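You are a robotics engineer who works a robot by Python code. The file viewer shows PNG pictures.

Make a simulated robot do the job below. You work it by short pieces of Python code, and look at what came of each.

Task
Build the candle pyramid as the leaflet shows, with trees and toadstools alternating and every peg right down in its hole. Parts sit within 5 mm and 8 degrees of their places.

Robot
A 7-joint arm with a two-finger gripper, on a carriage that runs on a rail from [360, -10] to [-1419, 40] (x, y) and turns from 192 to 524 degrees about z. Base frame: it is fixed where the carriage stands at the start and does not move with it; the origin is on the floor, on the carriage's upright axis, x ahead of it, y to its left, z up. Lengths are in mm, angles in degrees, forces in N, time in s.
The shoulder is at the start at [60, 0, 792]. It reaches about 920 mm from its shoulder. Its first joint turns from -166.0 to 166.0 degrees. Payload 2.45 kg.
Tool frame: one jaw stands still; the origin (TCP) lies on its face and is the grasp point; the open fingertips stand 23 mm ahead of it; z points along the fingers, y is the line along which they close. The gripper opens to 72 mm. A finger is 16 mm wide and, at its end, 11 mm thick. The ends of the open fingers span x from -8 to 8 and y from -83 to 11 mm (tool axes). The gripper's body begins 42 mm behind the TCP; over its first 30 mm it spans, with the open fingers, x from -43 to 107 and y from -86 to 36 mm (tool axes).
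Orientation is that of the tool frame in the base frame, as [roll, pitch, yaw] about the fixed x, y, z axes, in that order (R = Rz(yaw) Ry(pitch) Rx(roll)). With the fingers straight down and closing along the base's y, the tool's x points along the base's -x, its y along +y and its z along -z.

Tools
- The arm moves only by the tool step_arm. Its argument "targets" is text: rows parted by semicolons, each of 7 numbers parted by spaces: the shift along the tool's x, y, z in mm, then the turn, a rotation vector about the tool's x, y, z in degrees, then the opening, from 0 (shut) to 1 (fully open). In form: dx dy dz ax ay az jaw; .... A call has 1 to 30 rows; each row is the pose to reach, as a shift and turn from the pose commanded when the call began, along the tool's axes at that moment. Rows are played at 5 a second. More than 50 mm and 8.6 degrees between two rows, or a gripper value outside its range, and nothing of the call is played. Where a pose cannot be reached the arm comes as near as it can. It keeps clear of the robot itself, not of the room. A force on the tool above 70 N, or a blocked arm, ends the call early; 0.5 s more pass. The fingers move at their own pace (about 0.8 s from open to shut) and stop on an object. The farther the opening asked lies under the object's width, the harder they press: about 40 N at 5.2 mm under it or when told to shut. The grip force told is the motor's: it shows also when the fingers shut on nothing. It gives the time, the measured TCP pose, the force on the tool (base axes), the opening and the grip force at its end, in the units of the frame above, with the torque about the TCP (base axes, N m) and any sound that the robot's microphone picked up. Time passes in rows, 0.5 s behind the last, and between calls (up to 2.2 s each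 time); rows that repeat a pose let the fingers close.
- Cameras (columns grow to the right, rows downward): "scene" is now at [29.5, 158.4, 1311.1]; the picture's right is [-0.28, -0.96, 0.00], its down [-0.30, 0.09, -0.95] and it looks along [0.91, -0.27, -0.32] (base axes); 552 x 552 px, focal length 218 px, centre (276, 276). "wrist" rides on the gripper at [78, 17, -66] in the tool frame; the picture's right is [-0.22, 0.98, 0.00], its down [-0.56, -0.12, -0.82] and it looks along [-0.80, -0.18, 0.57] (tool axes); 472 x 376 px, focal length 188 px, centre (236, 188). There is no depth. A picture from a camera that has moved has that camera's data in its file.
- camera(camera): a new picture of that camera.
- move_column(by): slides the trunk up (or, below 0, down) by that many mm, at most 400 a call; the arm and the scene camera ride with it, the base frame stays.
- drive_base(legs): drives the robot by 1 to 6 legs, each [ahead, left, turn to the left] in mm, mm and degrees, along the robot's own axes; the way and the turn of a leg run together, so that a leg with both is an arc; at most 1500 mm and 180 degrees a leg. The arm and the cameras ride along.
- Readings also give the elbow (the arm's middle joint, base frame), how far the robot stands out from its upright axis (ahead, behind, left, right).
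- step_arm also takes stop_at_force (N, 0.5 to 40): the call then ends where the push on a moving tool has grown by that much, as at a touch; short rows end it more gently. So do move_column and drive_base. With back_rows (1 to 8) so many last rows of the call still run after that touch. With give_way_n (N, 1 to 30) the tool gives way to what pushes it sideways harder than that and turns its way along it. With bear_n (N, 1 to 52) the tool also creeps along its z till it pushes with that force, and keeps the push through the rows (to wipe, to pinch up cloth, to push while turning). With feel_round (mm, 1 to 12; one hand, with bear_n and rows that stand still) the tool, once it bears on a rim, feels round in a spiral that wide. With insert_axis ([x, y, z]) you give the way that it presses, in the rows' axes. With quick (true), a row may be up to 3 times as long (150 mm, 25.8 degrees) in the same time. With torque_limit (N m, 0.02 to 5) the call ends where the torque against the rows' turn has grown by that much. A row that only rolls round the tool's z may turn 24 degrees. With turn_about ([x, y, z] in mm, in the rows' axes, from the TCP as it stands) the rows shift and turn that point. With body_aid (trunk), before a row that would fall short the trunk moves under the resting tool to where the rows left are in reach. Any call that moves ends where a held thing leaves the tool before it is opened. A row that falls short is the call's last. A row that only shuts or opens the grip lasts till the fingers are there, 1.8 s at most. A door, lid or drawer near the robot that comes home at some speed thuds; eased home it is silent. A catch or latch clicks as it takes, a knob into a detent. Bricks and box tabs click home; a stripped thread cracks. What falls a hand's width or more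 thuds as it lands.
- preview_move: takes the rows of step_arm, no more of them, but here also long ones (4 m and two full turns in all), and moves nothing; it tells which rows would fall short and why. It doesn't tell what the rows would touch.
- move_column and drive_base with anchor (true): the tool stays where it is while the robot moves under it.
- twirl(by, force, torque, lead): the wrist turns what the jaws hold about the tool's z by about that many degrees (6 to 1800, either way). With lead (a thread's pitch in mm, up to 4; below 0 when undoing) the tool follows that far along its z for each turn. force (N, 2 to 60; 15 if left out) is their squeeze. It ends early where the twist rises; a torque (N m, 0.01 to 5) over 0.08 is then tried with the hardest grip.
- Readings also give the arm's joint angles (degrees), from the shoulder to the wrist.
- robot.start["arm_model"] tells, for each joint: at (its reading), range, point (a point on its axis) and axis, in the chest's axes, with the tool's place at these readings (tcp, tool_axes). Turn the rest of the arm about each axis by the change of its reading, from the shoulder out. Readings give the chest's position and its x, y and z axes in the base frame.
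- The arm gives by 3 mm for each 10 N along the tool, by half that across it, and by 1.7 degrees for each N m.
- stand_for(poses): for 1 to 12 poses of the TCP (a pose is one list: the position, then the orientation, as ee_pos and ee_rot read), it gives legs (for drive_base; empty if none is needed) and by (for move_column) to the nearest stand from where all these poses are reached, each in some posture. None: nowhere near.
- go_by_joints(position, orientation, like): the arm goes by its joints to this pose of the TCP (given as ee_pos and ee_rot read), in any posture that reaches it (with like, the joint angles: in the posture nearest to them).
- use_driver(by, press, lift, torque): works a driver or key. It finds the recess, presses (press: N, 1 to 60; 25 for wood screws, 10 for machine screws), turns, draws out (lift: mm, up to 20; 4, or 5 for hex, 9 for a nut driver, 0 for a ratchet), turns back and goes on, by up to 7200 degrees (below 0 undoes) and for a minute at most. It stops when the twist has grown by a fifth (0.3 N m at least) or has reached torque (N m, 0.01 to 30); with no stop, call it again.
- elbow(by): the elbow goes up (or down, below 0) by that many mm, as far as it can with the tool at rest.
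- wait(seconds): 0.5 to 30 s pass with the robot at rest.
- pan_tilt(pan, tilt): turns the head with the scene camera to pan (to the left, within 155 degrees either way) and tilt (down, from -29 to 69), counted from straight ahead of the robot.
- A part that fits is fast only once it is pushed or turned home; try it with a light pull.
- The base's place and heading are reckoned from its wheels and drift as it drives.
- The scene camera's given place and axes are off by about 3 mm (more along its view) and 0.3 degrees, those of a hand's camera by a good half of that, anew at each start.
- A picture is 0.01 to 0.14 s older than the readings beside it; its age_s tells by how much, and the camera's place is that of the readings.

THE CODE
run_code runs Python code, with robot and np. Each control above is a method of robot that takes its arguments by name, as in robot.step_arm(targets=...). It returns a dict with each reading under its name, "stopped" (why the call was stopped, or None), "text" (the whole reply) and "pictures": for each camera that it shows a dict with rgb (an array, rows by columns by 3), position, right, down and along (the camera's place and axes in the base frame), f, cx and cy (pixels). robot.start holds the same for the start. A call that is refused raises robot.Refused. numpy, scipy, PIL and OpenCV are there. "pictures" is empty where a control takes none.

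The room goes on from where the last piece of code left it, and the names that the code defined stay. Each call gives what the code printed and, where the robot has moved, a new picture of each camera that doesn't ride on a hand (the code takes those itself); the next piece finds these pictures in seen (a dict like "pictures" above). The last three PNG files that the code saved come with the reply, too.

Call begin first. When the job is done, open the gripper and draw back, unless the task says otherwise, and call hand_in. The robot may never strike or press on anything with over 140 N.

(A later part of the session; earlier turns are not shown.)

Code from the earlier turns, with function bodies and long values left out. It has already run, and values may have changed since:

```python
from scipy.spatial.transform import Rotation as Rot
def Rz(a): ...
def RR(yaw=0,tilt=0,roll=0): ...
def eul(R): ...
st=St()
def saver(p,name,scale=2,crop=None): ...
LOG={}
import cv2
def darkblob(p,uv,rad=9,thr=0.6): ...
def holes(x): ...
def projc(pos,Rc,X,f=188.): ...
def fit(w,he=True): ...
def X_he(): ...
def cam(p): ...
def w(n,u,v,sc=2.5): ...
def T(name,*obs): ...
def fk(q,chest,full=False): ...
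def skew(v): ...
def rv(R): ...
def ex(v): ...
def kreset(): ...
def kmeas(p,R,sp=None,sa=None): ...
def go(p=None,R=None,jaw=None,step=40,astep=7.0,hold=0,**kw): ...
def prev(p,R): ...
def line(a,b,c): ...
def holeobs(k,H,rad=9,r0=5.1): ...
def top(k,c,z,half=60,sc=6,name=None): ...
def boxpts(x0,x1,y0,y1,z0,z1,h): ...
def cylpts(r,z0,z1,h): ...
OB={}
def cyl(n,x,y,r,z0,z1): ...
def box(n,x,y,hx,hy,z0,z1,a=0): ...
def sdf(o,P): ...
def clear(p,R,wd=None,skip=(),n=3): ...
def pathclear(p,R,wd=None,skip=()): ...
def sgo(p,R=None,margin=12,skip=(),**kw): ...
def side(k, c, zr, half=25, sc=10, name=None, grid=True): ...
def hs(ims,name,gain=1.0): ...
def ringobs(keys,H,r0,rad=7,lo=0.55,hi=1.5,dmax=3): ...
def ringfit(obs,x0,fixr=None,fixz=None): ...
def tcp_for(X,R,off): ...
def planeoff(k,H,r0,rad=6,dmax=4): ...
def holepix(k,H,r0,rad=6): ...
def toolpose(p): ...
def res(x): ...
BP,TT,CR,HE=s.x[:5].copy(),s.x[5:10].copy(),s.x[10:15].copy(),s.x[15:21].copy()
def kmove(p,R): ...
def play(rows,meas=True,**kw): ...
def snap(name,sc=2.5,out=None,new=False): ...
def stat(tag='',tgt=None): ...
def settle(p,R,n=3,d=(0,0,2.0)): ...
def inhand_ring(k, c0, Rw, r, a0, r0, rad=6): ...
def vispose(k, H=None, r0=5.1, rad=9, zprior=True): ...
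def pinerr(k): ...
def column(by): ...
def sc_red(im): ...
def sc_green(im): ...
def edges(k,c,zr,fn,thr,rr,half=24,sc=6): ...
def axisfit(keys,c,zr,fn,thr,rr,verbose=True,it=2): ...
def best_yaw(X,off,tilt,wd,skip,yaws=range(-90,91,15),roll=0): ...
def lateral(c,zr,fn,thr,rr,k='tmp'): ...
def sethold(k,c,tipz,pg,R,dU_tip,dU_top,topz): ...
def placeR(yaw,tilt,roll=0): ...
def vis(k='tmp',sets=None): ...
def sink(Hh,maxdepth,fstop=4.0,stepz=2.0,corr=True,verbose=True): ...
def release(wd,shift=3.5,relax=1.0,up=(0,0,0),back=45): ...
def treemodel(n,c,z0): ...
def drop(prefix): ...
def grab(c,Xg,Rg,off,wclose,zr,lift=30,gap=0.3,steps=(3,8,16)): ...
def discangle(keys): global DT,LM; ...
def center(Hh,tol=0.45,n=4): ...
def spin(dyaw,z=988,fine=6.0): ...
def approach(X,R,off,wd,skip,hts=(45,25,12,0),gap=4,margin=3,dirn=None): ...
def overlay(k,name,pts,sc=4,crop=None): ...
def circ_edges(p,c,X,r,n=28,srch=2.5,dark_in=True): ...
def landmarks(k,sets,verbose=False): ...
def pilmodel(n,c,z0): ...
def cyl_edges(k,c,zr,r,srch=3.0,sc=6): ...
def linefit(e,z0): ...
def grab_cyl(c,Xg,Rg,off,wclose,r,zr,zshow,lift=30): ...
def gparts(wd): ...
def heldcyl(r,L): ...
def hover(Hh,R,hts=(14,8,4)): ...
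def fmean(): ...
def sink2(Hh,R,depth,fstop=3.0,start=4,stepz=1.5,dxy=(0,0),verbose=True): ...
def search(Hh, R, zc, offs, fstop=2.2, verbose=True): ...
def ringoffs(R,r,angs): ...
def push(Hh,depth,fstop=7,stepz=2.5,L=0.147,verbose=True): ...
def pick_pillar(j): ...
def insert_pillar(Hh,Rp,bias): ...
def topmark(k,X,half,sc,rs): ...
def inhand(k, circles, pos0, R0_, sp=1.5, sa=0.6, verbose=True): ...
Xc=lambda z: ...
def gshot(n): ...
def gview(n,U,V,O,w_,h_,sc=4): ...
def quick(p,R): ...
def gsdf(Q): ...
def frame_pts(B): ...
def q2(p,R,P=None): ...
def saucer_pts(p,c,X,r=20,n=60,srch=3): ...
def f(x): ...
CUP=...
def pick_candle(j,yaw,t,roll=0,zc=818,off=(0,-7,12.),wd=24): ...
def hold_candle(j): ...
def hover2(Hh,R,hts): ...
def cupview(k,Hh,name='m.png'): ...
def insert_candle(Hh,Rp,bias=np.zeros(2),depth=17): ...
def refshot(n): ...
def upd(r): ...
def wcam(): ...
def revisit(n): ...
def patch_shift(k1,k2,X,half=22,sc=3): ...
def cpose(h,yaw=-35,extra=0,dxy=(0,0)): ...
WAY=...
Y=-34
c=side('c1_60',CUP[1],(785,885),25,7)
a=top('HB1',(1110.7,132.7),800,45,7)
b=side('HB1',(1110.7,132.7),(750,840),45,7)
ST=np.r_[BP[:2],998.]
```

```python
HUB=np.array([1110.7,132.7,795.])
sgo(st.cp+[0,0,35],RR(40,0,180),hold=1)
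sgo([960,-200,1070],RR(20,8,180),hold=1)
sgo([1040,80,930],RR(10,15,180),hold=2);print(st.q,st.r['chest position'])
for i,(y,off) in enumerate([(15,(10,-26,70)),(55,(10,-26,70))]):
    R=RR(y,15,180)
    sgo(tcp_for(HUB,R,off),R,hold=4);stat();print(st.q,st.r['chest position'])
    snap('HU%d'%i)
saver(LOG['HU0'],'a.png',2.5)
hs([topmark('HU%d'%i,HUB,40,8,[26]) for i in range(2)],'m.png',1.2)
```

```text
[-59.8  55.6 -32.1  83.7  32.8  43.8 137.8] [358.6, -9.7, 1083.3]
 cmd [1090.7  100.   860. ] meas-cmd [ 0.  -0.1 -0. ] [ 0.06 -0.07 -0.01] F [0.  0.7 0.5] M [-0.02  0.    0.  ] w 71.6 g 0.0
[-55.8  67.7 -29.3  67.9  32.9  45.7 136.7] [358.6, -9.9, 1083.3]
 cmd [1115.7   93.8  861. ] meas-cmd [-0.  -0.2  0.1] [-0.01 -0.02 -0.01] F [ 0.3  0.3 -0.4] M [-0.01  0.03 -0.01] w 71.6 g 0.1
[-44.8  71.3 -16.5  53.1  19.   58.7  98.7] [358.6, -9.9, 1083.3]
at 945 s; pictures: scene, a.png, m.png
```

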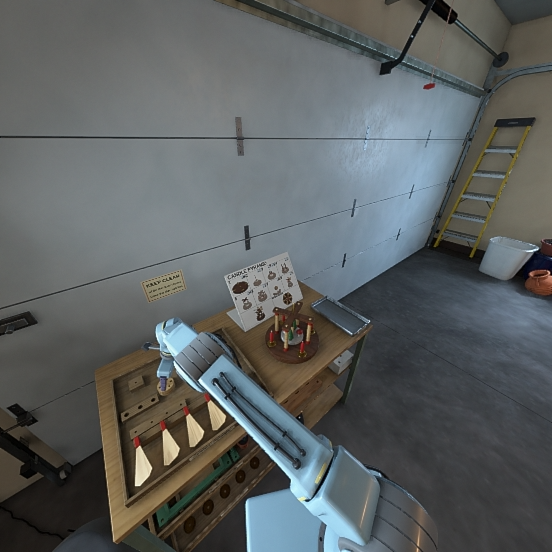

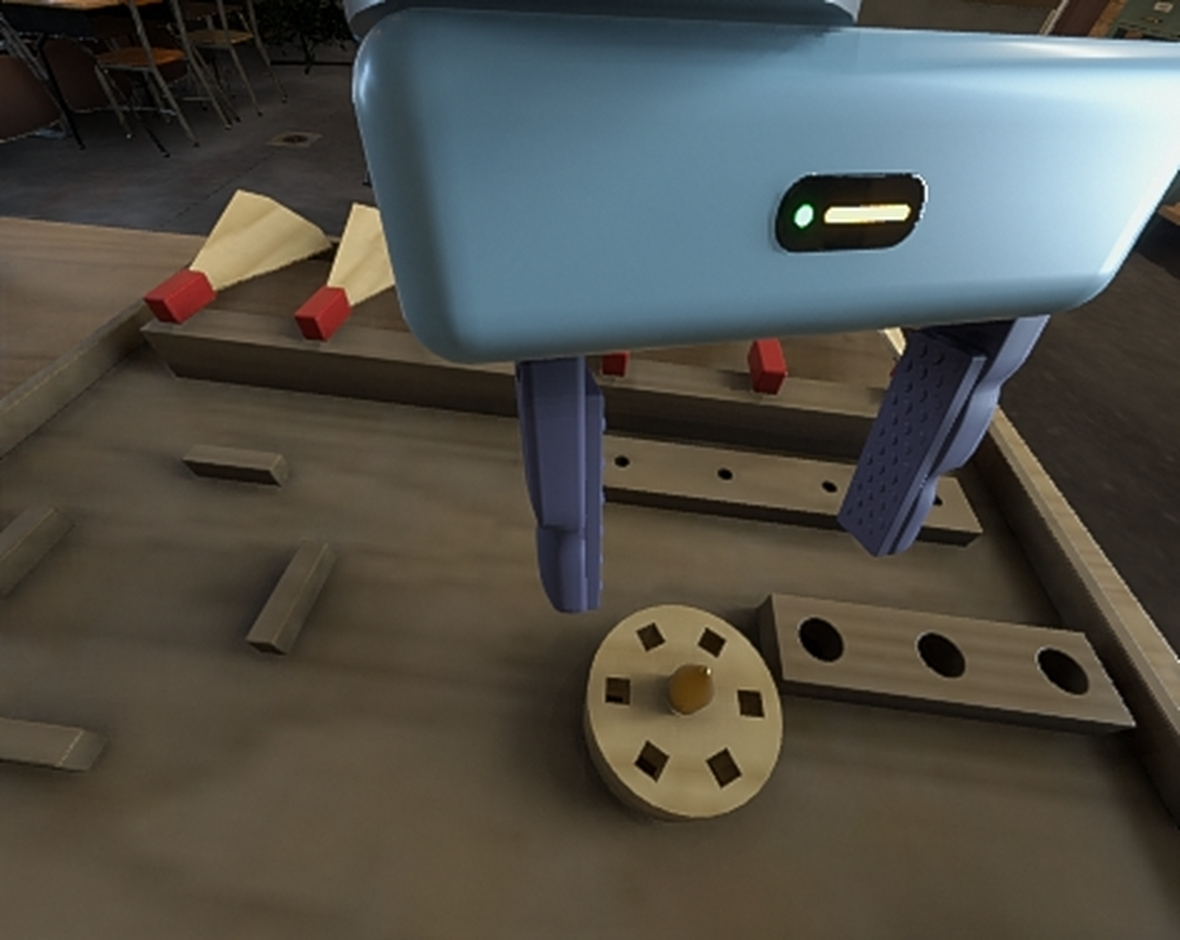

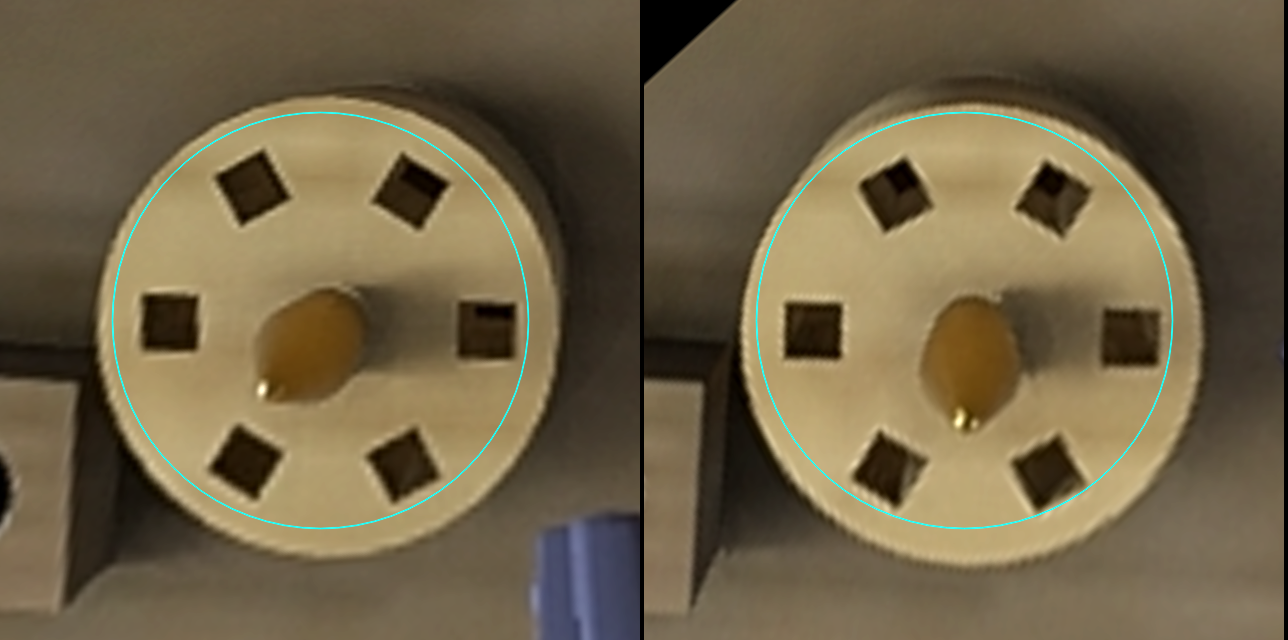

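```python
from scipy.optimize import least_squares
from scipy.ndimage import map_coordinates, gaussian_filter
def projN(c,P):
    d=np.asarray(P,float)-c['position'];z=d@c['along']
    return np.c_[c['cx']+c['f']*(d@c['right'])/z,c['cy']+c['f']*(d@c['down'])/z]
def chan(c,kind):
    a=np.asarray(c['rgb']).astype(float)
    if kind=='gray': g=a.mean(2)
    elif kind=='red': g=a[...,0]-0.5*(a[...,1]+a[...,2])
    elif kind=='wood': g=a[...,0]*0.5+a[...,1]*0.5-0.3*a[...,2]
    elif kind=='green': g=a[...,1]
    return g
def findedges(c,g,P,Tn,N,srch,thr):
    # N: 3D direction toward the bright side
    u=projN(c,P);t=projN(c,P+0.3*Tn)-u;t/=np.linalg.norm(t,axis=1)[:,None]+1e-9
    n=np.c_[-t[:,1],t[:,0]];s=np.sign(((projN(c,P+0.3*N)-u)*n).sum(1));n*=s[:,None]
    ss=np.arange(-srch-1,srch+1.01,0.25)
    pr=0
    for k in (-0.5,0,0.5):
        X=u[:,None,:]+ss[None,:,None]*n[:,None,:]+k*t[:,None,:]
        pr=pr+map_coordinates(g,[X[...,1]-0.5,X[...,0]-0.5],order=3,mode='nearest')/3
    gr=pr[:,4:]-pr[:,:-4];sc_=ss[2:-2]
    i=gr.argmax(1);m=gr[np.arange(len(i)),i];ok=(m>thr)&(i>0)&(i<gr.shape[1]-1)
    ok&=(u[:,0]>3)&(u[:,0]<c['rgb'].shape[1]-3)&(u[:,1]>3)&(u[:,1]<c['rgb'].shape[0]-3)
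    i=np.clip(i,1,gr.shape[1]-2);a,b,d=[gr[np.arange(len(i)),i+k] for k in (-1,0,1)]
    off=sc_[i]+0.25*0.5*(a-d)/np.minimum(a-2*b+d,-1e-6)
    return u+off[:,None]*n,n,ok
def edgefit(cams,model,x0,sig,kind='gray',srchs=(4,2.5,1.5,1.2),thr=12,verbose=True):
    x0=np.array(x0,float);x=x0.copy();sig=np.array(sig,float);G=[chan(c,kind) for c in cams]
    for sr in srchs:
        D=[]
        for j,(c,g) in enumerate(zip(cams,G)):
            P,Tn,N,vis=model(x,j,c);q,n,ok=findedges(c,g,P,Tn,N,sr,thr);D.append((q,n,ok&vis))
        def f(x,pr=True):
            out=[]
            for j,(c,(q,n,ok)) in enumerate(zip(cams,D)):
                P=model(x,j,c)[0];out.append((((projN(c,P)-q)*n).sum(1))[ok]/0.3)
            if pr: out.append((x-x0)/sig)
            return np.concatenate(out)
        def f2(x):
            r=f(x,False);return np.r_[np.sign(r)*np.sqrt(2*np.log1p(r*r/2)),(x-x0)/sig]
        s=least_squares(f2,x,x_scale=np.minimum(sig,1));x=s.x
    r=f(x,False)*0.3;sd=np.sqrt(np.diag(np.linalg.inv(s.jac.T@s.jac)))
    if verbose: print('fit',x.round(2),'sd',sd.round(2),'n',[int(d[2].sum()) for d in D],'med',np.median(abs(r)).round(2))
    return x
def hubmodel_local(Rh=29,rh=20,s=7.2,rim=True):
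    P=[];T=[];N=[]
    if rim:
        for a in np.linspace(0,2*np.pi,60,endpoint=False):
            e=np.array([np.cos(a),np.sin(a),0]);P.append(Rh*e);T.append([-e[1],e[0],0]);N.append(-e)
    for k in range(6):
        a=k*np.pi/3;e=np.array([np.cos(a),np.sin(a),0]);t=np.array([-e[1],e[0],0])
        for nn,tt in ((e,t),(-e,t),(t,e),(-t,e)):
            for w_ in (-0.25,0,0.25): P.append(rh*e+nn*s/2+tt*w_*s);T.append(tt);N.append(nn)
    return np.array(P),np.array(T),np.array(N)
def m_hub(x,j,c):
    P,T_,N=hubmodel_local(*x[4:7]);R=Rz(x[3]);o=x[:3].copy()
    if len(x)>7: o=o+x[7+3*j:10+3*j]
    return P@R.T+o,T_@R.T,N@R.T,np.ones(len(P),bool)
def drawmodel(c,P,sc=6,pad=12,gain=1.3):
    u=projN(c,P);x0,y0=np.maximum(u.min(0)-pad,0).astype(int);x1,y1=(u.max(0)+pad).astype(int)
    im=np.asarray(c['rgb']).astype(np.uint8)[y0:y1,x0:x1];im=cv2.resize(im,None,fx=sc,fy=sc,interpolation=cv2.INTER_CUBIC)
    im=np.clip(im*gain,0,255).astype(np.uint8)
    for p in u: cv2.circle(im,(int((p[0]-x0)*sc-0.5),int((p[1]-y0)*sc-0.5)),1,(0,255,255),-1)
    return im[::-1,::-1]
ks=['HU0','HU1','F2']
for k in ('HB1',): print('fix' in LOG[k])
cs=[cam(k) for k in ks]
xh=edgefit(cs,m_hub,[1109.5,131.7,795.5,28.7,29,20,7.2]+[0]*9,[5,5,5,5,2,2,1]+[0.6]*9,srchs=(4,3,2,1.5,1.2))
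hs([drawmodel(c,m_hub(xh,j,c)[0],4) for j,c in enumerate(cs)],'m.png')
hs([side('F2',xh[:2],(755,830),40,8)],'a.png',1.5)
```

```text
True
fit [1109.33  131.96  794.52   28.61   28.82   19.87    7.1     0.42   -0.1    -0.07   -0.46   -0.19    0.3     0.04    0.29   -0.25] sd [0.35 0.36 0.63 0.06 0.12 0.09 0.04 0.4  0.35 0.37 0.43 0.36 0.37 0.56 0.35 0.4 ] n [132, 131, 119] med 0.07
at 945 s; pictures: m.png, a.png
```

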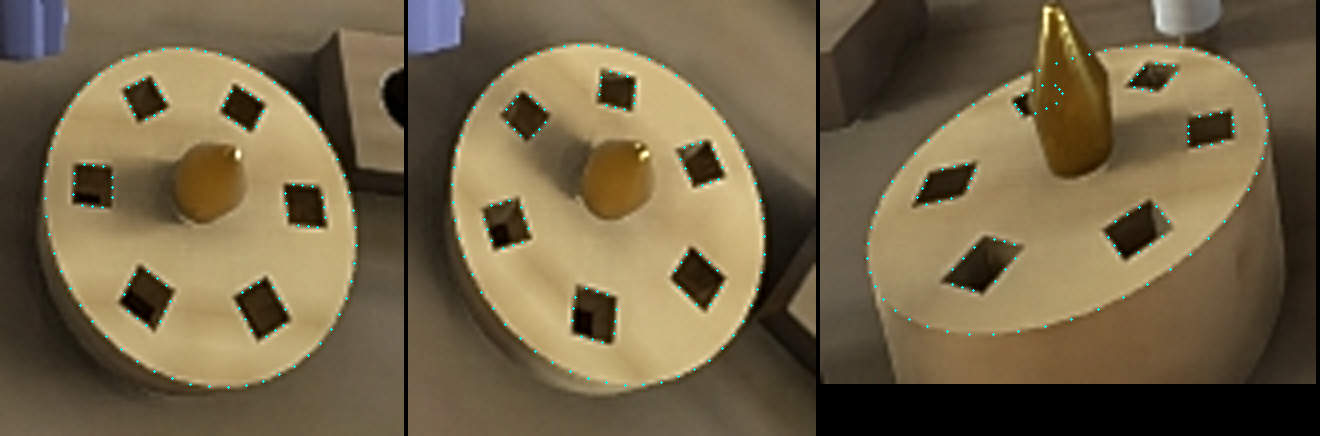

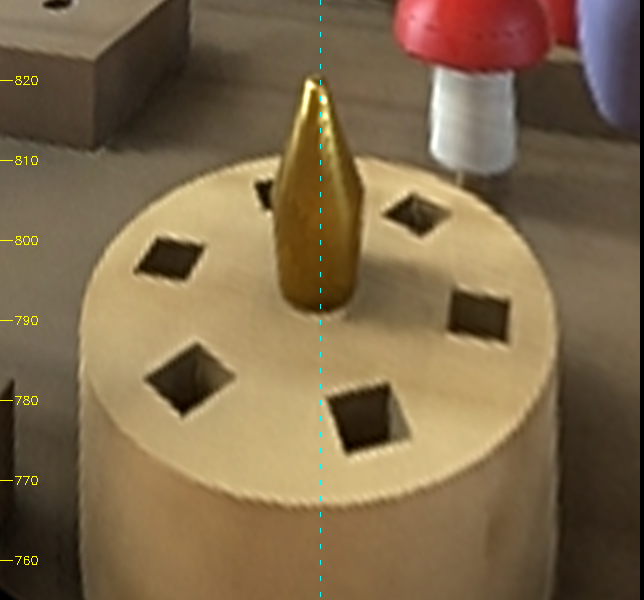

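```python
HUBP=(29.0,20.0,7.15)
HUB=np.r_[xh[:2],794.0]
cyl('hub',*HUB[:2],29,768,794);cyl('hubtip',*HUB[:2],6,768,821)
Xg=np.r_[HUB[:2],785.];off=np.array([0,-29,14.])
for y in (-10,0,10,25,40,55):
    R=RR(y,15,180);p=tcp_for(Xg,R,off-[0,5,0]);print(y,clear(p,R,71.8,('hub',)),prev(p,R)[:60])
```

```text
-10 [(6.2, 'fix', 'tray'), (6.2, 'mov', 'tray'), (10.0, 'mov', 'crack')] every row is in reach
0 [(3.0, 'mov', 'crack'), (6.2, 'fix', 'tray'), (6.2, 'mov', 'tray')] every row is in reach
10 [(-3.8, 'mov', 'crack'), (6.2, 'fix', 'tray'), (6.2, 'mov', 'tray')] every row is in reach
25 [(-6.3, 'mov', 'crack'), (6.2, 'fix', 'tray'), (6.2, 'mov', 'tray')] every row is in reach
40 [(-5.1, 'mov', 'crack'), (6.2, 'fix', 'tray'), (6.2, 'mov', 'tray')] every row is in reach
55 [(3.1, 'mov', 'crack'), (6.2, 'fix', 'tray'), (6.2, 'mov', 'tray')] every row is in reach
at 945 s; pictures: scene
```

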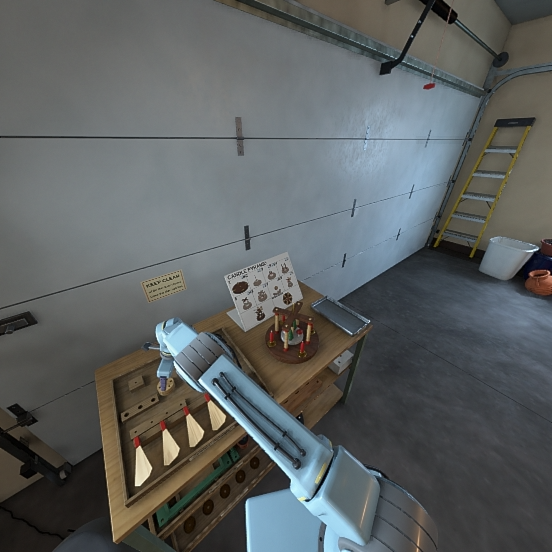

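```python
Rg=RR(-8,15,180)
approach(Xg,Rg,off,71.8,('hub',),hts=(35,20,8,0),gap=5,margin=3);print(st.q)
snap('HG1',out='a.png')
def m_hubfix(x,j,c): return m_hub(np.r_[x[:4],HUBP],j,c)
LOG['HG1']['fix']=(st.cp.copy(),st.cR.copy())
x1=edgefit([cam('HG1')],m_hubfix,np.r_[HUB,28.6],[3,3,3,3])
print('hub in tool',(st.cR.T@(np.r_[x1[:2],x1[2]-9]-st.cp)).round(2))
```

```text
clear at grasp [(6.2, 'fix', 'tray'), (6.2, 'mov', 'tray'), (8.7, 'mov', 'crack')]
at grasp cmd [1101.2   98.2  798.7] meas-cmd [ 0.4 -1.2  0.3] [ 0.01  0.11 -0.08] F [-0.2  0.7 -0.2] M [ 0.02 -0.01  0.01] w 71.6 g 0.1
[-59.2  78.4 -38.5  60.   36.5  47.6 163. ]
fit [1108.34  133.28  793.53   28.81] sd [0.04 0.05 0.07 0.1 ] n [126] med 0.07
hub in tool [ -1.6  -35.76  14.22]
at 953 s; pictures: scene, a.png
```

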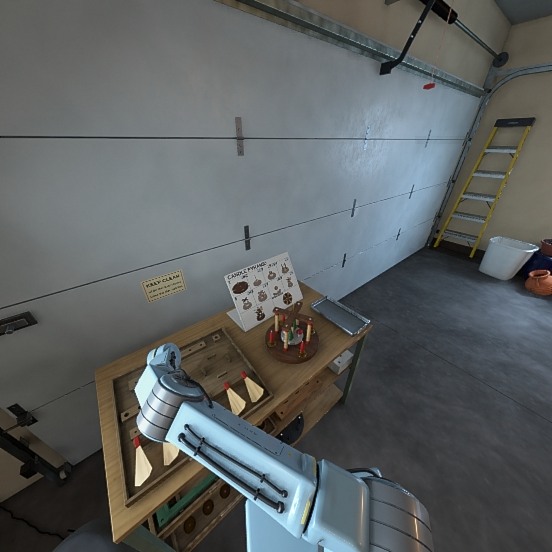

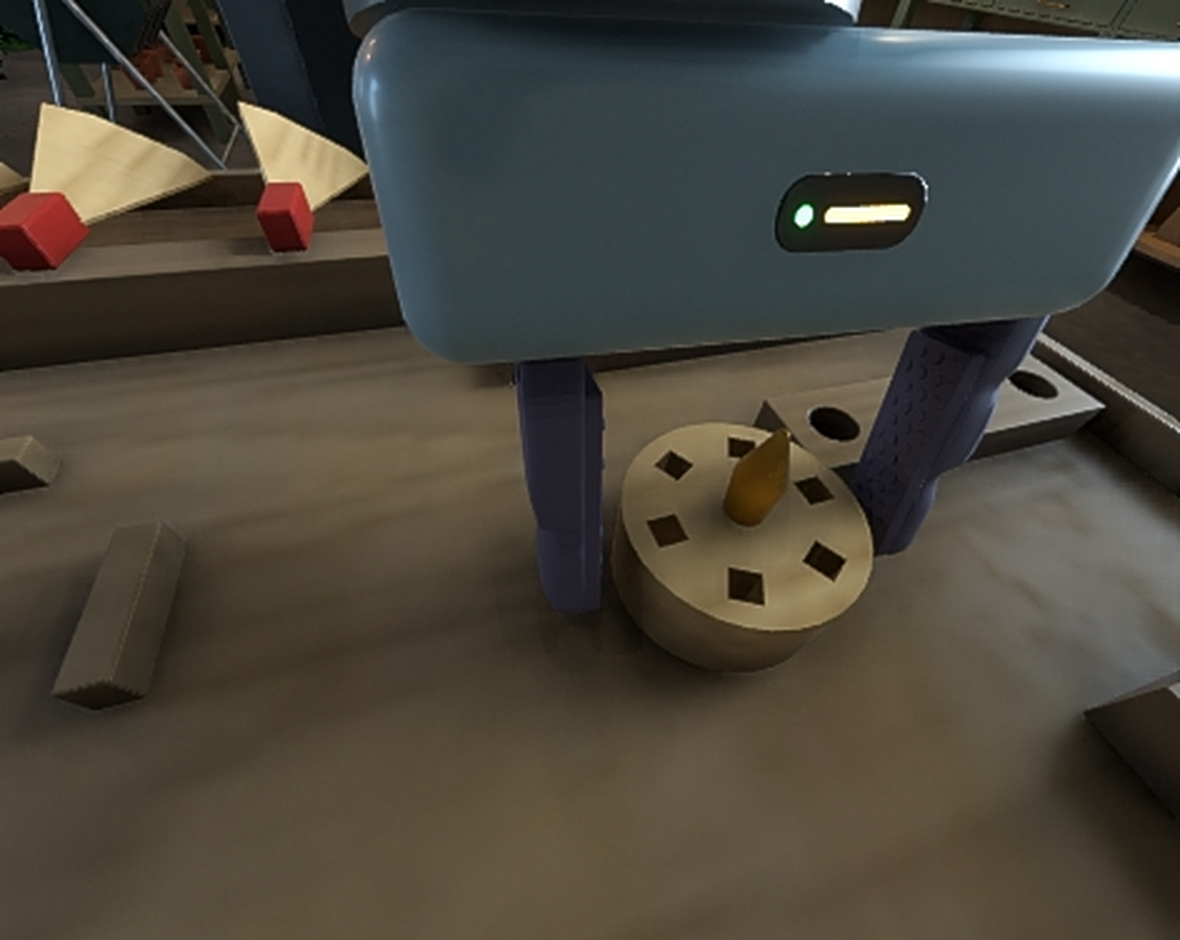

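```python
def tcam(k):
    p=LOG[k] if isinstance(k,str) else k
    return cam(dict(rgb=p['rgb'],fix=(np.zeros(3),np.eye(3))))
def hub_in_tool(k,o0,R0_,sig=(3,3,3,2,2,3),verbose=True,srchs=(4,2.5,1.5,1.2),visf=None):
    P0,T0,N0=hubmodel_local(*HUBP)
    def m(x,j,c):
        R=R0_@Rot.from_rotvec(np.radians(x[3:6])).as_matrix()
        P=P0@R.T+x[:3]
        return P,T0@R.T,N0@R.T,(np.ones(len(P0),bool) if visf is None else visf(P,c))
    x=edgefit([tcam(k)],m,np.r_[o0,0,0,0],sig,verbose=verbose,srchs=srchs)
    return x[:3],R0_@Rot.from_rotvec(np.radians(x[3:6])).as_matrix(),m(x,0,tcam(k))[0]
go(st.cp+st.cR@np.array([-1.6,-6.3,0]),hold=3,meas=False);snap('HG2');stat()
o,Rh_,P=hub_in_tool('HG2',st.cR.T@(x1[:3]-st.cp),st.cR.T@Rz(28.7));print(o)
pg=st.cp.copy()
go(jaw=52.5/71.8,hold=5,meas=False);stat('shut');snap('HG3')
o,Rh_,P=hub_in_tool('HG3',o,Rh_)
for dz in (3,8,20,40):
    r=go(pg+[0,0,dz],step=8,hold=2,stop_at_force=8);stat(str(dz))
    if r['stopped']: break
snap('HG4',out='a.png')
o,Rh_,P=hub_in_tool('HG4',o,Rh_);print(o,(st.cR@Rh_)[:,2].round(4),eul(st.cR@Rh_))
hs([drawmodel(tcam('HG4'),P,6,25)],'m.png')
```

```text
cmd [1100.6  104.6  798.3] meas-cmd [-0.6 -0.6 -0.9] [ 0.01  0.15 -0.09] F [-0.2  0.1  0.4] M [0.02 0.03 0.  ] w 71.6 g 0.1
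fit [  2.52 -29.59   4.81   0.02  -0.19   0.07] sd [0.08 0.06 0.09 0.15 0.14 0.11] n [122] med 0.07
[  2.52236772 -29.58923105   4.81340019]
shut cmd [1100.6  104.6  798.3] meas-cmd [ 1.2 -0.1 -0.2] [-0.21 -0.23 -0.19] F [1.2 0.3 1.2] M [ 0.   -0.01  0.03] w 56.5 g 24.3
fit [  3.68 -28.32   4.86   0.34   0.16  -0.13] sd [0.08 0.06 0.09 0.16 0.15 0.11] n [115] med 0.07
3 cmd [1100.7  104.6  801.3] meas-cmd [ 0.1 -0.   0. ] [-0.16 -0.15 -0.15] F [ 1.   0.8 -0.4] M [-0.04  0.03 -0.02] w 56.5 g 24.2
8 cmd [1100.7  104.3  805.8] meas-cmd [ 0.2 -0.7 -1. ] [-0.13 -0.1  -0.1 ] F [-0.3 -0.8 -0.5] M [ 0.02  0.01 -0.02] w 56.5 g 24.1
20 cmd [1100.7  104.8  818.2] meas-cmd [ 0.2  0.3 -0.2] [-0.08 -0.08 -0.09] F [-0.3 -0.3 -0.1] M [-0.01  0.   -0.01] w 56.5 g 24.7
40 cmd [1100.9  104.9  838. ] meas-cmd [ 0.4  0.4 -0.4] [-0.06 -0.06 -0.05] F [-0.4  1.7 -0.7] M [-0.03  0.    0.02] w 56.5 g 24.4
fit [  3.68 -28.33   4.86  -0.03   0.09   0.05] sd [0.08 0.06 0.09 0.16 0.15 0.11] n [117] med 0.07
[  3.67878809 -28.32892022   4.85713818] [ 0.001  -0.0015  1.    ] [ 0.1038693   0.0064973  28.53744718]
at 960 s; pictures: scene, a.png, m.png
```

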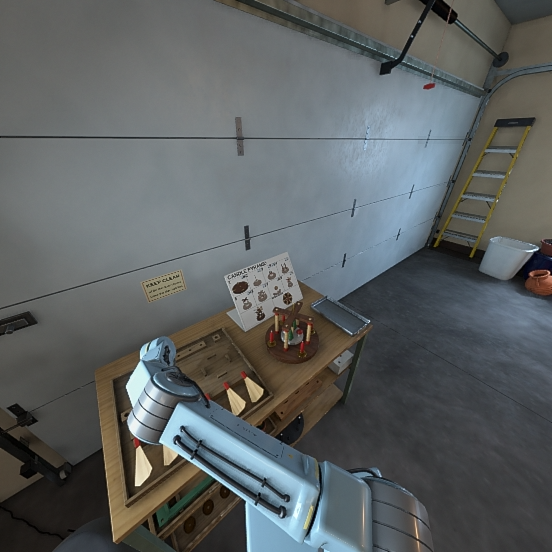

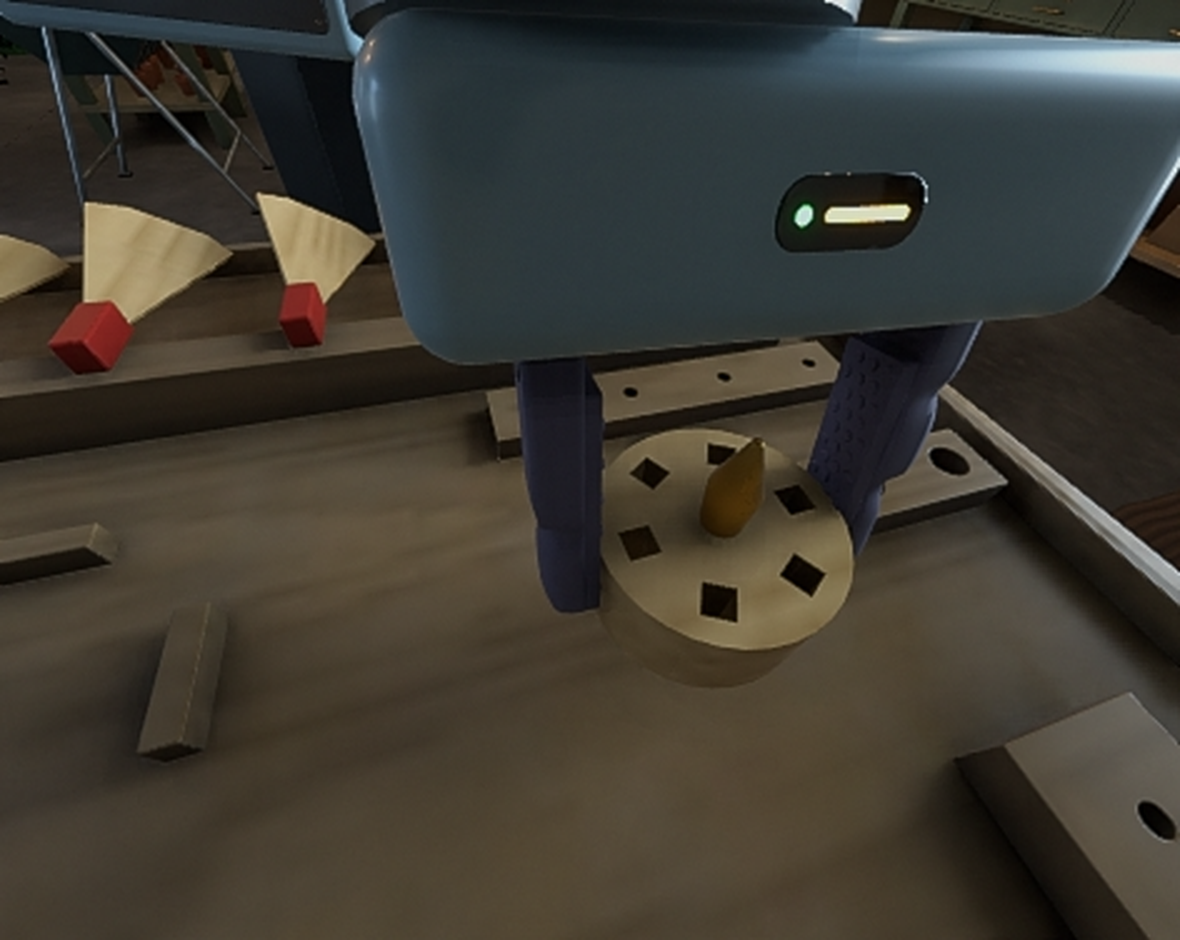

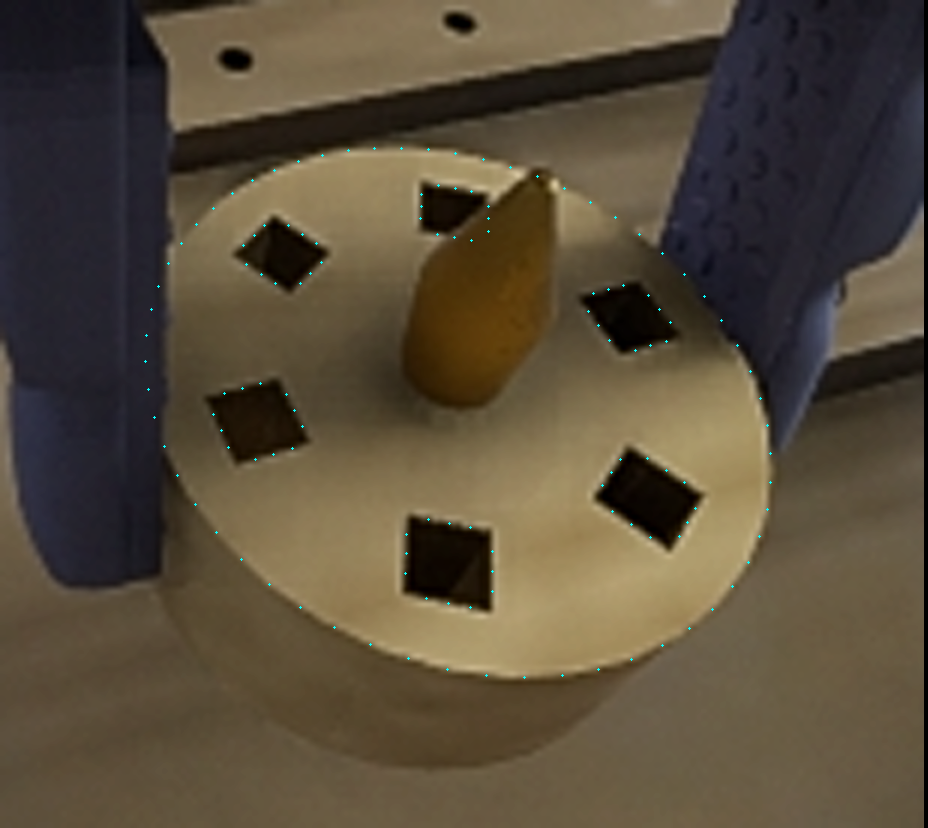

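```python
drop('hub');print([k for k in OB if 'hub' in k])
hub_o,hub_R=o.copy(),Rh_.copy()
st.ax=-hub_R[:,2];st.tip=hub_o+26*st.ax
st.held=np.array([hub_o+hub_R@np.array([r*np.cos(a),r*np.sin(a),-z]) for a in np.linspace(0,6.28,24) for z in (0,26) for r in (29,15,0)])
# thickness check
P0=np.array([[29*np.cos(a),29*np.sin(a),-26] for a in np.linspace(0,6.28,60)])
a=drawmodel(tcam('HG4'),P0@hub_R.T+hub_o,5,20,2.0)
ST=np.r_[BP[:2],997.5]
sgo(st.cp+[-30,0,90],hold=0)
sgo([1000,-100,1075],RR(-15,15,180),hold=1)
Rp=placeR(-34.6,15,180)
sgo(tcp_for(ST+[0,0,50],Rp,st.tip),Rp,hold=3);stat();print(st.q)
sgo(tcp_for(ST+[0,0,25],Rp,st.tip),Rp,hold=4,step=10);stat();snap('HP1',out='a.png')
o,Rh_,P=hub_in_tool('HP1',hub_o,hub_R)
hs([a,side('HP1',BP,(915,1010),20,8)],'m.png',1.3)
```

```text
[]
 cmd [ 947.1 -421.4 1076.1] meas-cmd [ 0.   0.  -0.1] [ 0.02  0.01 -0.02] F [-0.4 -0.7 -0.9] M [ 0.   -0.01 -0.03] w 56.5 g 24.3
[-19.   50.6 -47.8  72.2  24.6  69.5 133.9]
 cmd [ 947.5 -421.8 1053. ] meas-cmd [ 0.4 -0.2  0.4] [-0.01  0.01  0.12] F [ 0.   0.5 -0.2] M [0.   0.03 0.02] w 56.5 g 23.9
fit [  3.79 -28.27   4.78  -0.     0.08   0.03] sd [0.09 0.07 0.1  0.18 0.18 0.11] n [93] med 0.07
at 967 s; pictures: scene, a.png, m.png
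```

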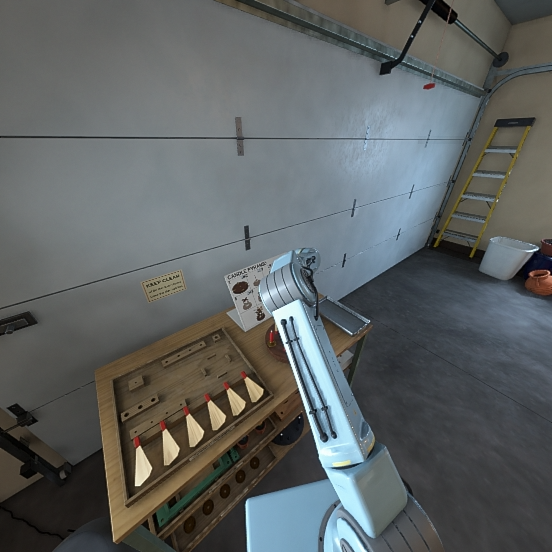

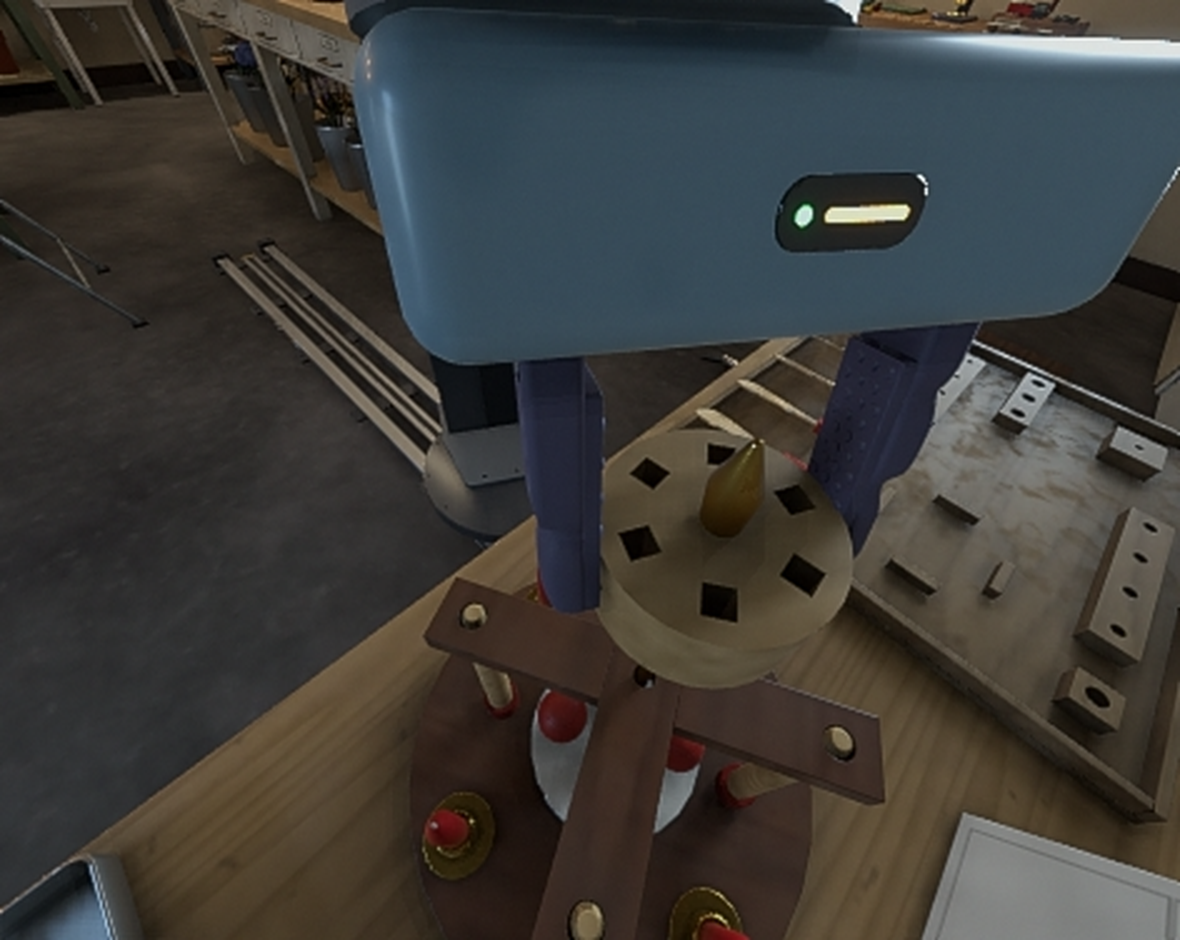

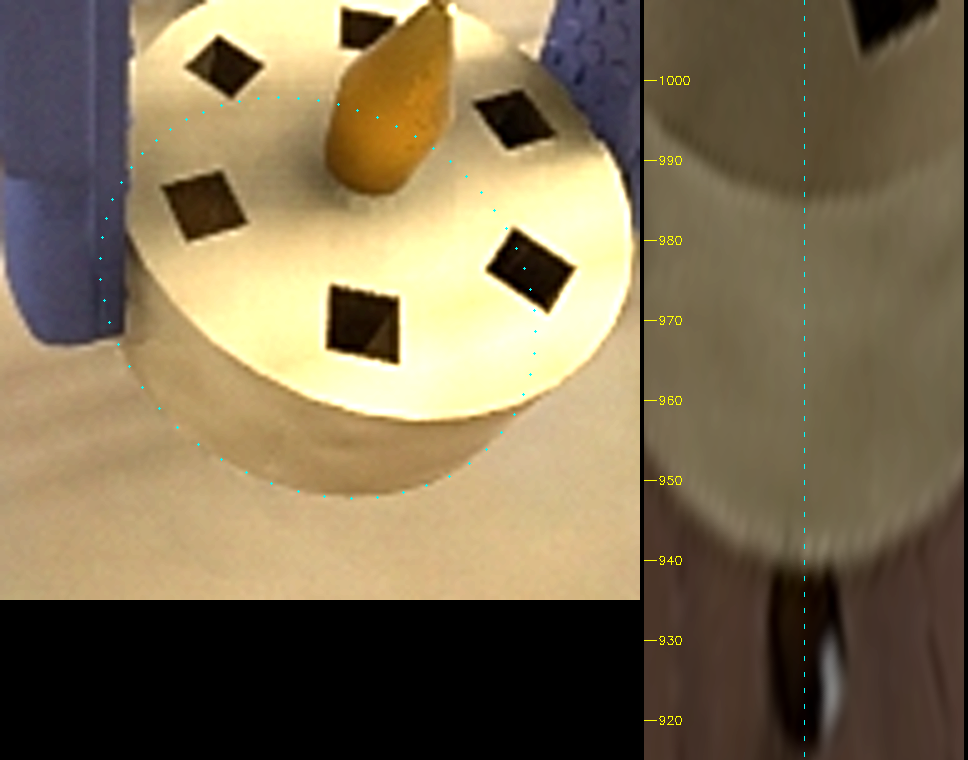

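```python
Hh=ST+[-0.25,-0.35,0]
hover2(Hh,Rp,(12,6))
h,e=sink2(Hh,Rp,8,fstop=2.8,start=3.5)
snap('HP2',out='a.png')
```

```text
12 readings [ 0.49 -1.39 -0.09]
6 readings [-0.62 -0.95  0.11]
3.5 [-0.8  0.1  3.3] F [0.6 0.  0.5] M [ 0.02  0.02 -0.01]
2.0 [0.1 0.8 1.7] F [0.3 0.2 0.1] M [-0.01  0.04  0.01]
0.5 [ 0.  -0.4 -0.7] F [-0.5 -0.1 -0.1] M [-0.03  0.    0.  ]
-1.0 [-0.5 -0.8 -2. ] F [-0.3 -0.5  0. ] M [ 0.01  0.01 -0.02]
-2.5 [-0.4 -0.7 -3.8] F [-0.1  0.3 -1.3] M [-0.02  0.04  0.02]
-4.0 [ 0.6  0.6 -5.4] F [-0.1  0.7  0. ] M [-0.05  0.    0.01]
-5.5 [ 0.4  1.  -6.6] F [-0.8 -0.8 -0.7] M [-0.05  0.03 -0.03]
-8.0 [ 0.9  0.3 -9.2] F [ 0.4  0.6 -0.8] M [0.02 0.04 0.02]
-10.5 [  1.    1.5 -12. ] F [-0.5 -0.1 -0.6] M [ 0.    0.03 -0.01]
at 978 s; pictures: scene, a.png
```

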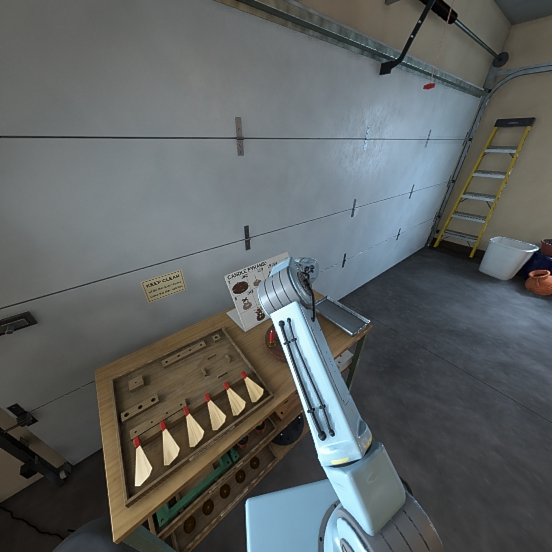

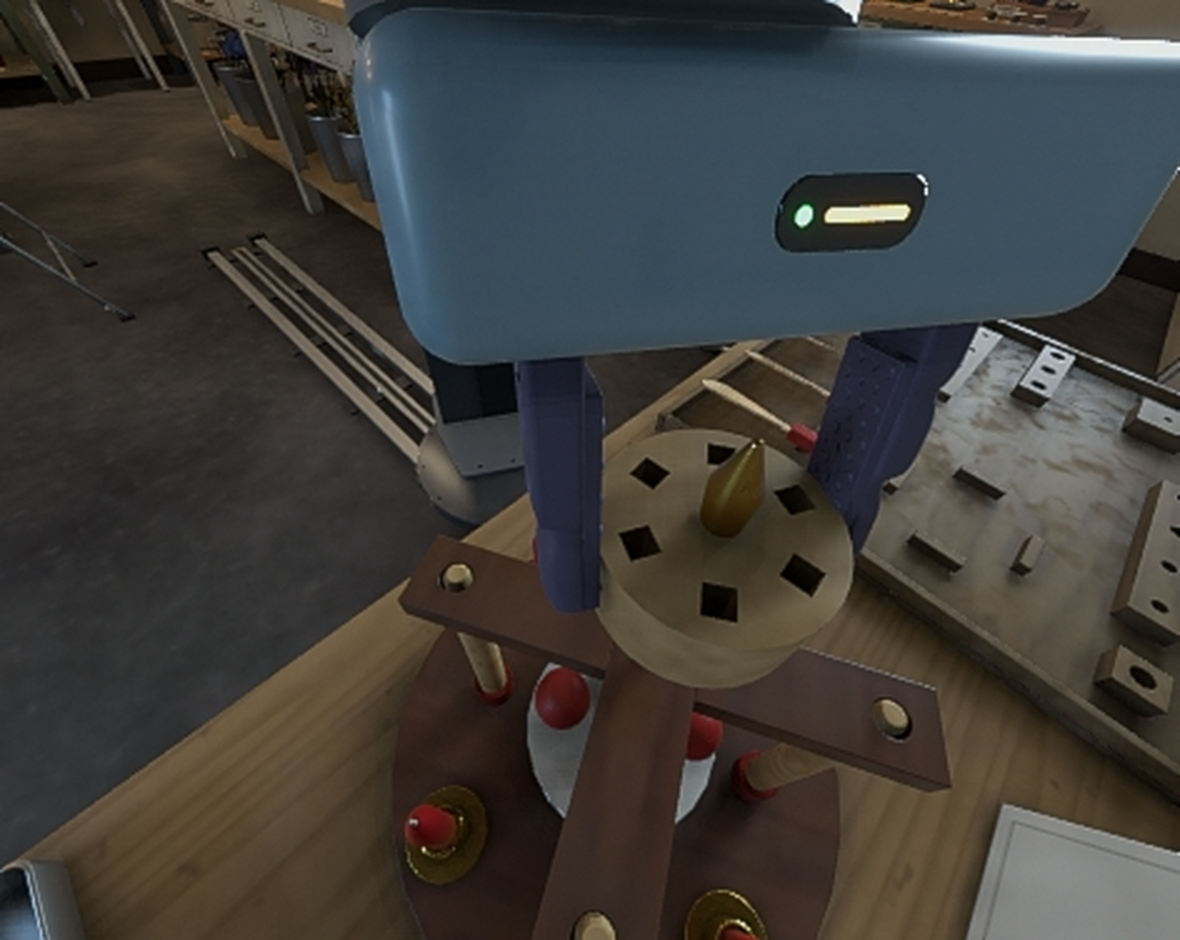

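```python
go(st.cp+[-0.5,-0.6,0],hold=2,meas=False)
e=push(Hh,26,fstop=5,stepz=2.0)
snap('HP3');o,Rh_,P=hub_in_tool('HP3',hub_o,hub_R)
```

```text
[  0.1  -0.9 -14.1] F [ 0.5  0.3 -1.4] M [ 0.01 -0.02 -0.01]
[ -1.5   0.3 -15.7] F [ 0.5  0.5 -0.6] M [-0.02  0.01 -0.01]
[  0.1  -0.6 -17.7] F [-0.4 -0.7 -0.5] M [-0.02  0.01 -0.05]
[ -0.3   1.2 -19.8] F [-0.4  0.6  0.3] M [-0.01 -0.03  0.01]
[ -0.8  -1.2 -21.5] F [-0.6  0.5 -1.2] M [-0.02 -0.01  0.  ]
[ -1.4  -0.7 -22.5] F [0.3 0.3 1.5] M [ 0.02 -0.03 -0.02]
[ -2.2   0.  -23.1] F [0.8 1.  3.6] M [ 0.07 -0.1   0.  ]
[ -1.4  -0.8 -23.3] F [-0.2  1.2  6.1] M [ 0.16 -0.12  0.02]
fit [  3.69 -28.34   4.88   0.07  -0.     0.04] sd [0.09 0.07 0.1  0.16 0.16 0.11] n [101] med 0.06
at 986 s; pictures: scene
```

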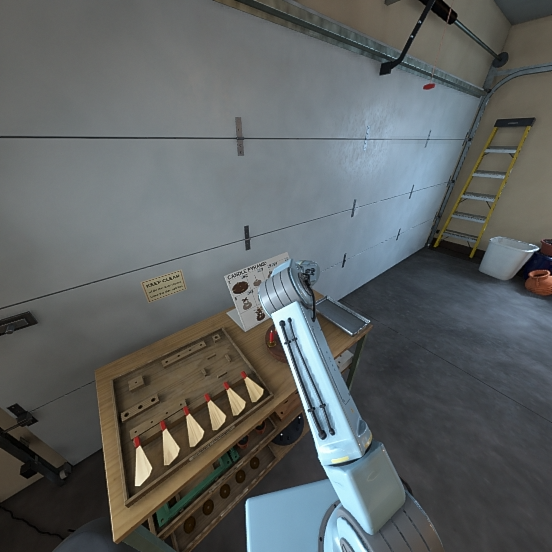

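```python
go(st.cp+[0.5,0,1.2],hold=2,meas=False);stat('ease')
def turn_about(C,d,n=3,hold=2):
    rows=[(C+Rz(d*(i+1)/n)@(st.cp-C),Rz(d*(i+1)/n)@st.cR,st.jaw) for i in range(n)]
    return play(rows+[rows[-1]]*hold,meas=False)
turn_about(st.cp+st.cR@st.tip,-6,n=4);stat('turned');snap('HP4')
go(st.cp+[0,0,0.8],hold=1,meas=False)
st.held=None
go(jaw=62/71.8,hold=2,meas=False);go(jaw=1.0,hold=2,meas=False)
go(st.cp+st.cR@np.array([0,5,0]),hold=2,meas=False);stat('open');snap('HP5')
go(st.cp+[0,0,45],step=10,hold=3,stop_at_force=4);stat();snap('HP6',out='a.png')
xh2=edgefit([cam('HP5'),cam('HP6')],m_hubfix,np.r_[BP[:2],1000.5,-4],[3,3,3,4])
hs([topmark(k,np.r_[BP[:2],835],65,5,[34]) for k in ('HP2','HP4','HP6')],'m.png',1.5)
```

```text
ease cmd [ 946.7 -422.3 1002.8] meas-cmd [-1.6 -0.   1.6] [ 0.08 -0.15 -0.17] F [0.1 0.3 2.9] M [ 0.07 -0.07 -0.01] w 56.5 g 24.4
turned cmd [ 944.6 -420.  1002.8] meas-cmd [-0.7 -0.9  2.3] [ 0.1  -0.25  0.08] F [0.1 0.3 3.9] M [ 0.12 -0.06 -0.02] w 56.5 g 24.5
open cmd [ 941.4 -423.8 1003.7] meas-cmd [-0.7 -0.4 -0.7] [ 0.07 -0.23  0.07] F [-0.3 -0.2 -0.3] M [ 0.01  0.   -0.01] w 72.3 g 0.0
 cmd [ 941.  -423.5 1048.1] meas-cmd [-0.1  0.1 -0.2] [ 0.03 -0.09  0.06] F [ 0.6 -0.1  0.4] M [-0.02  0.02  0.02] w 72.3 g 0.0
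fit [ 965.82 -401.02 1000.56   -3.92] sd [0.03 0.06 0.08 0.1 ] n [105, 121] med 0.31
at 994 s; pictures: scene, a.png, m.png
```

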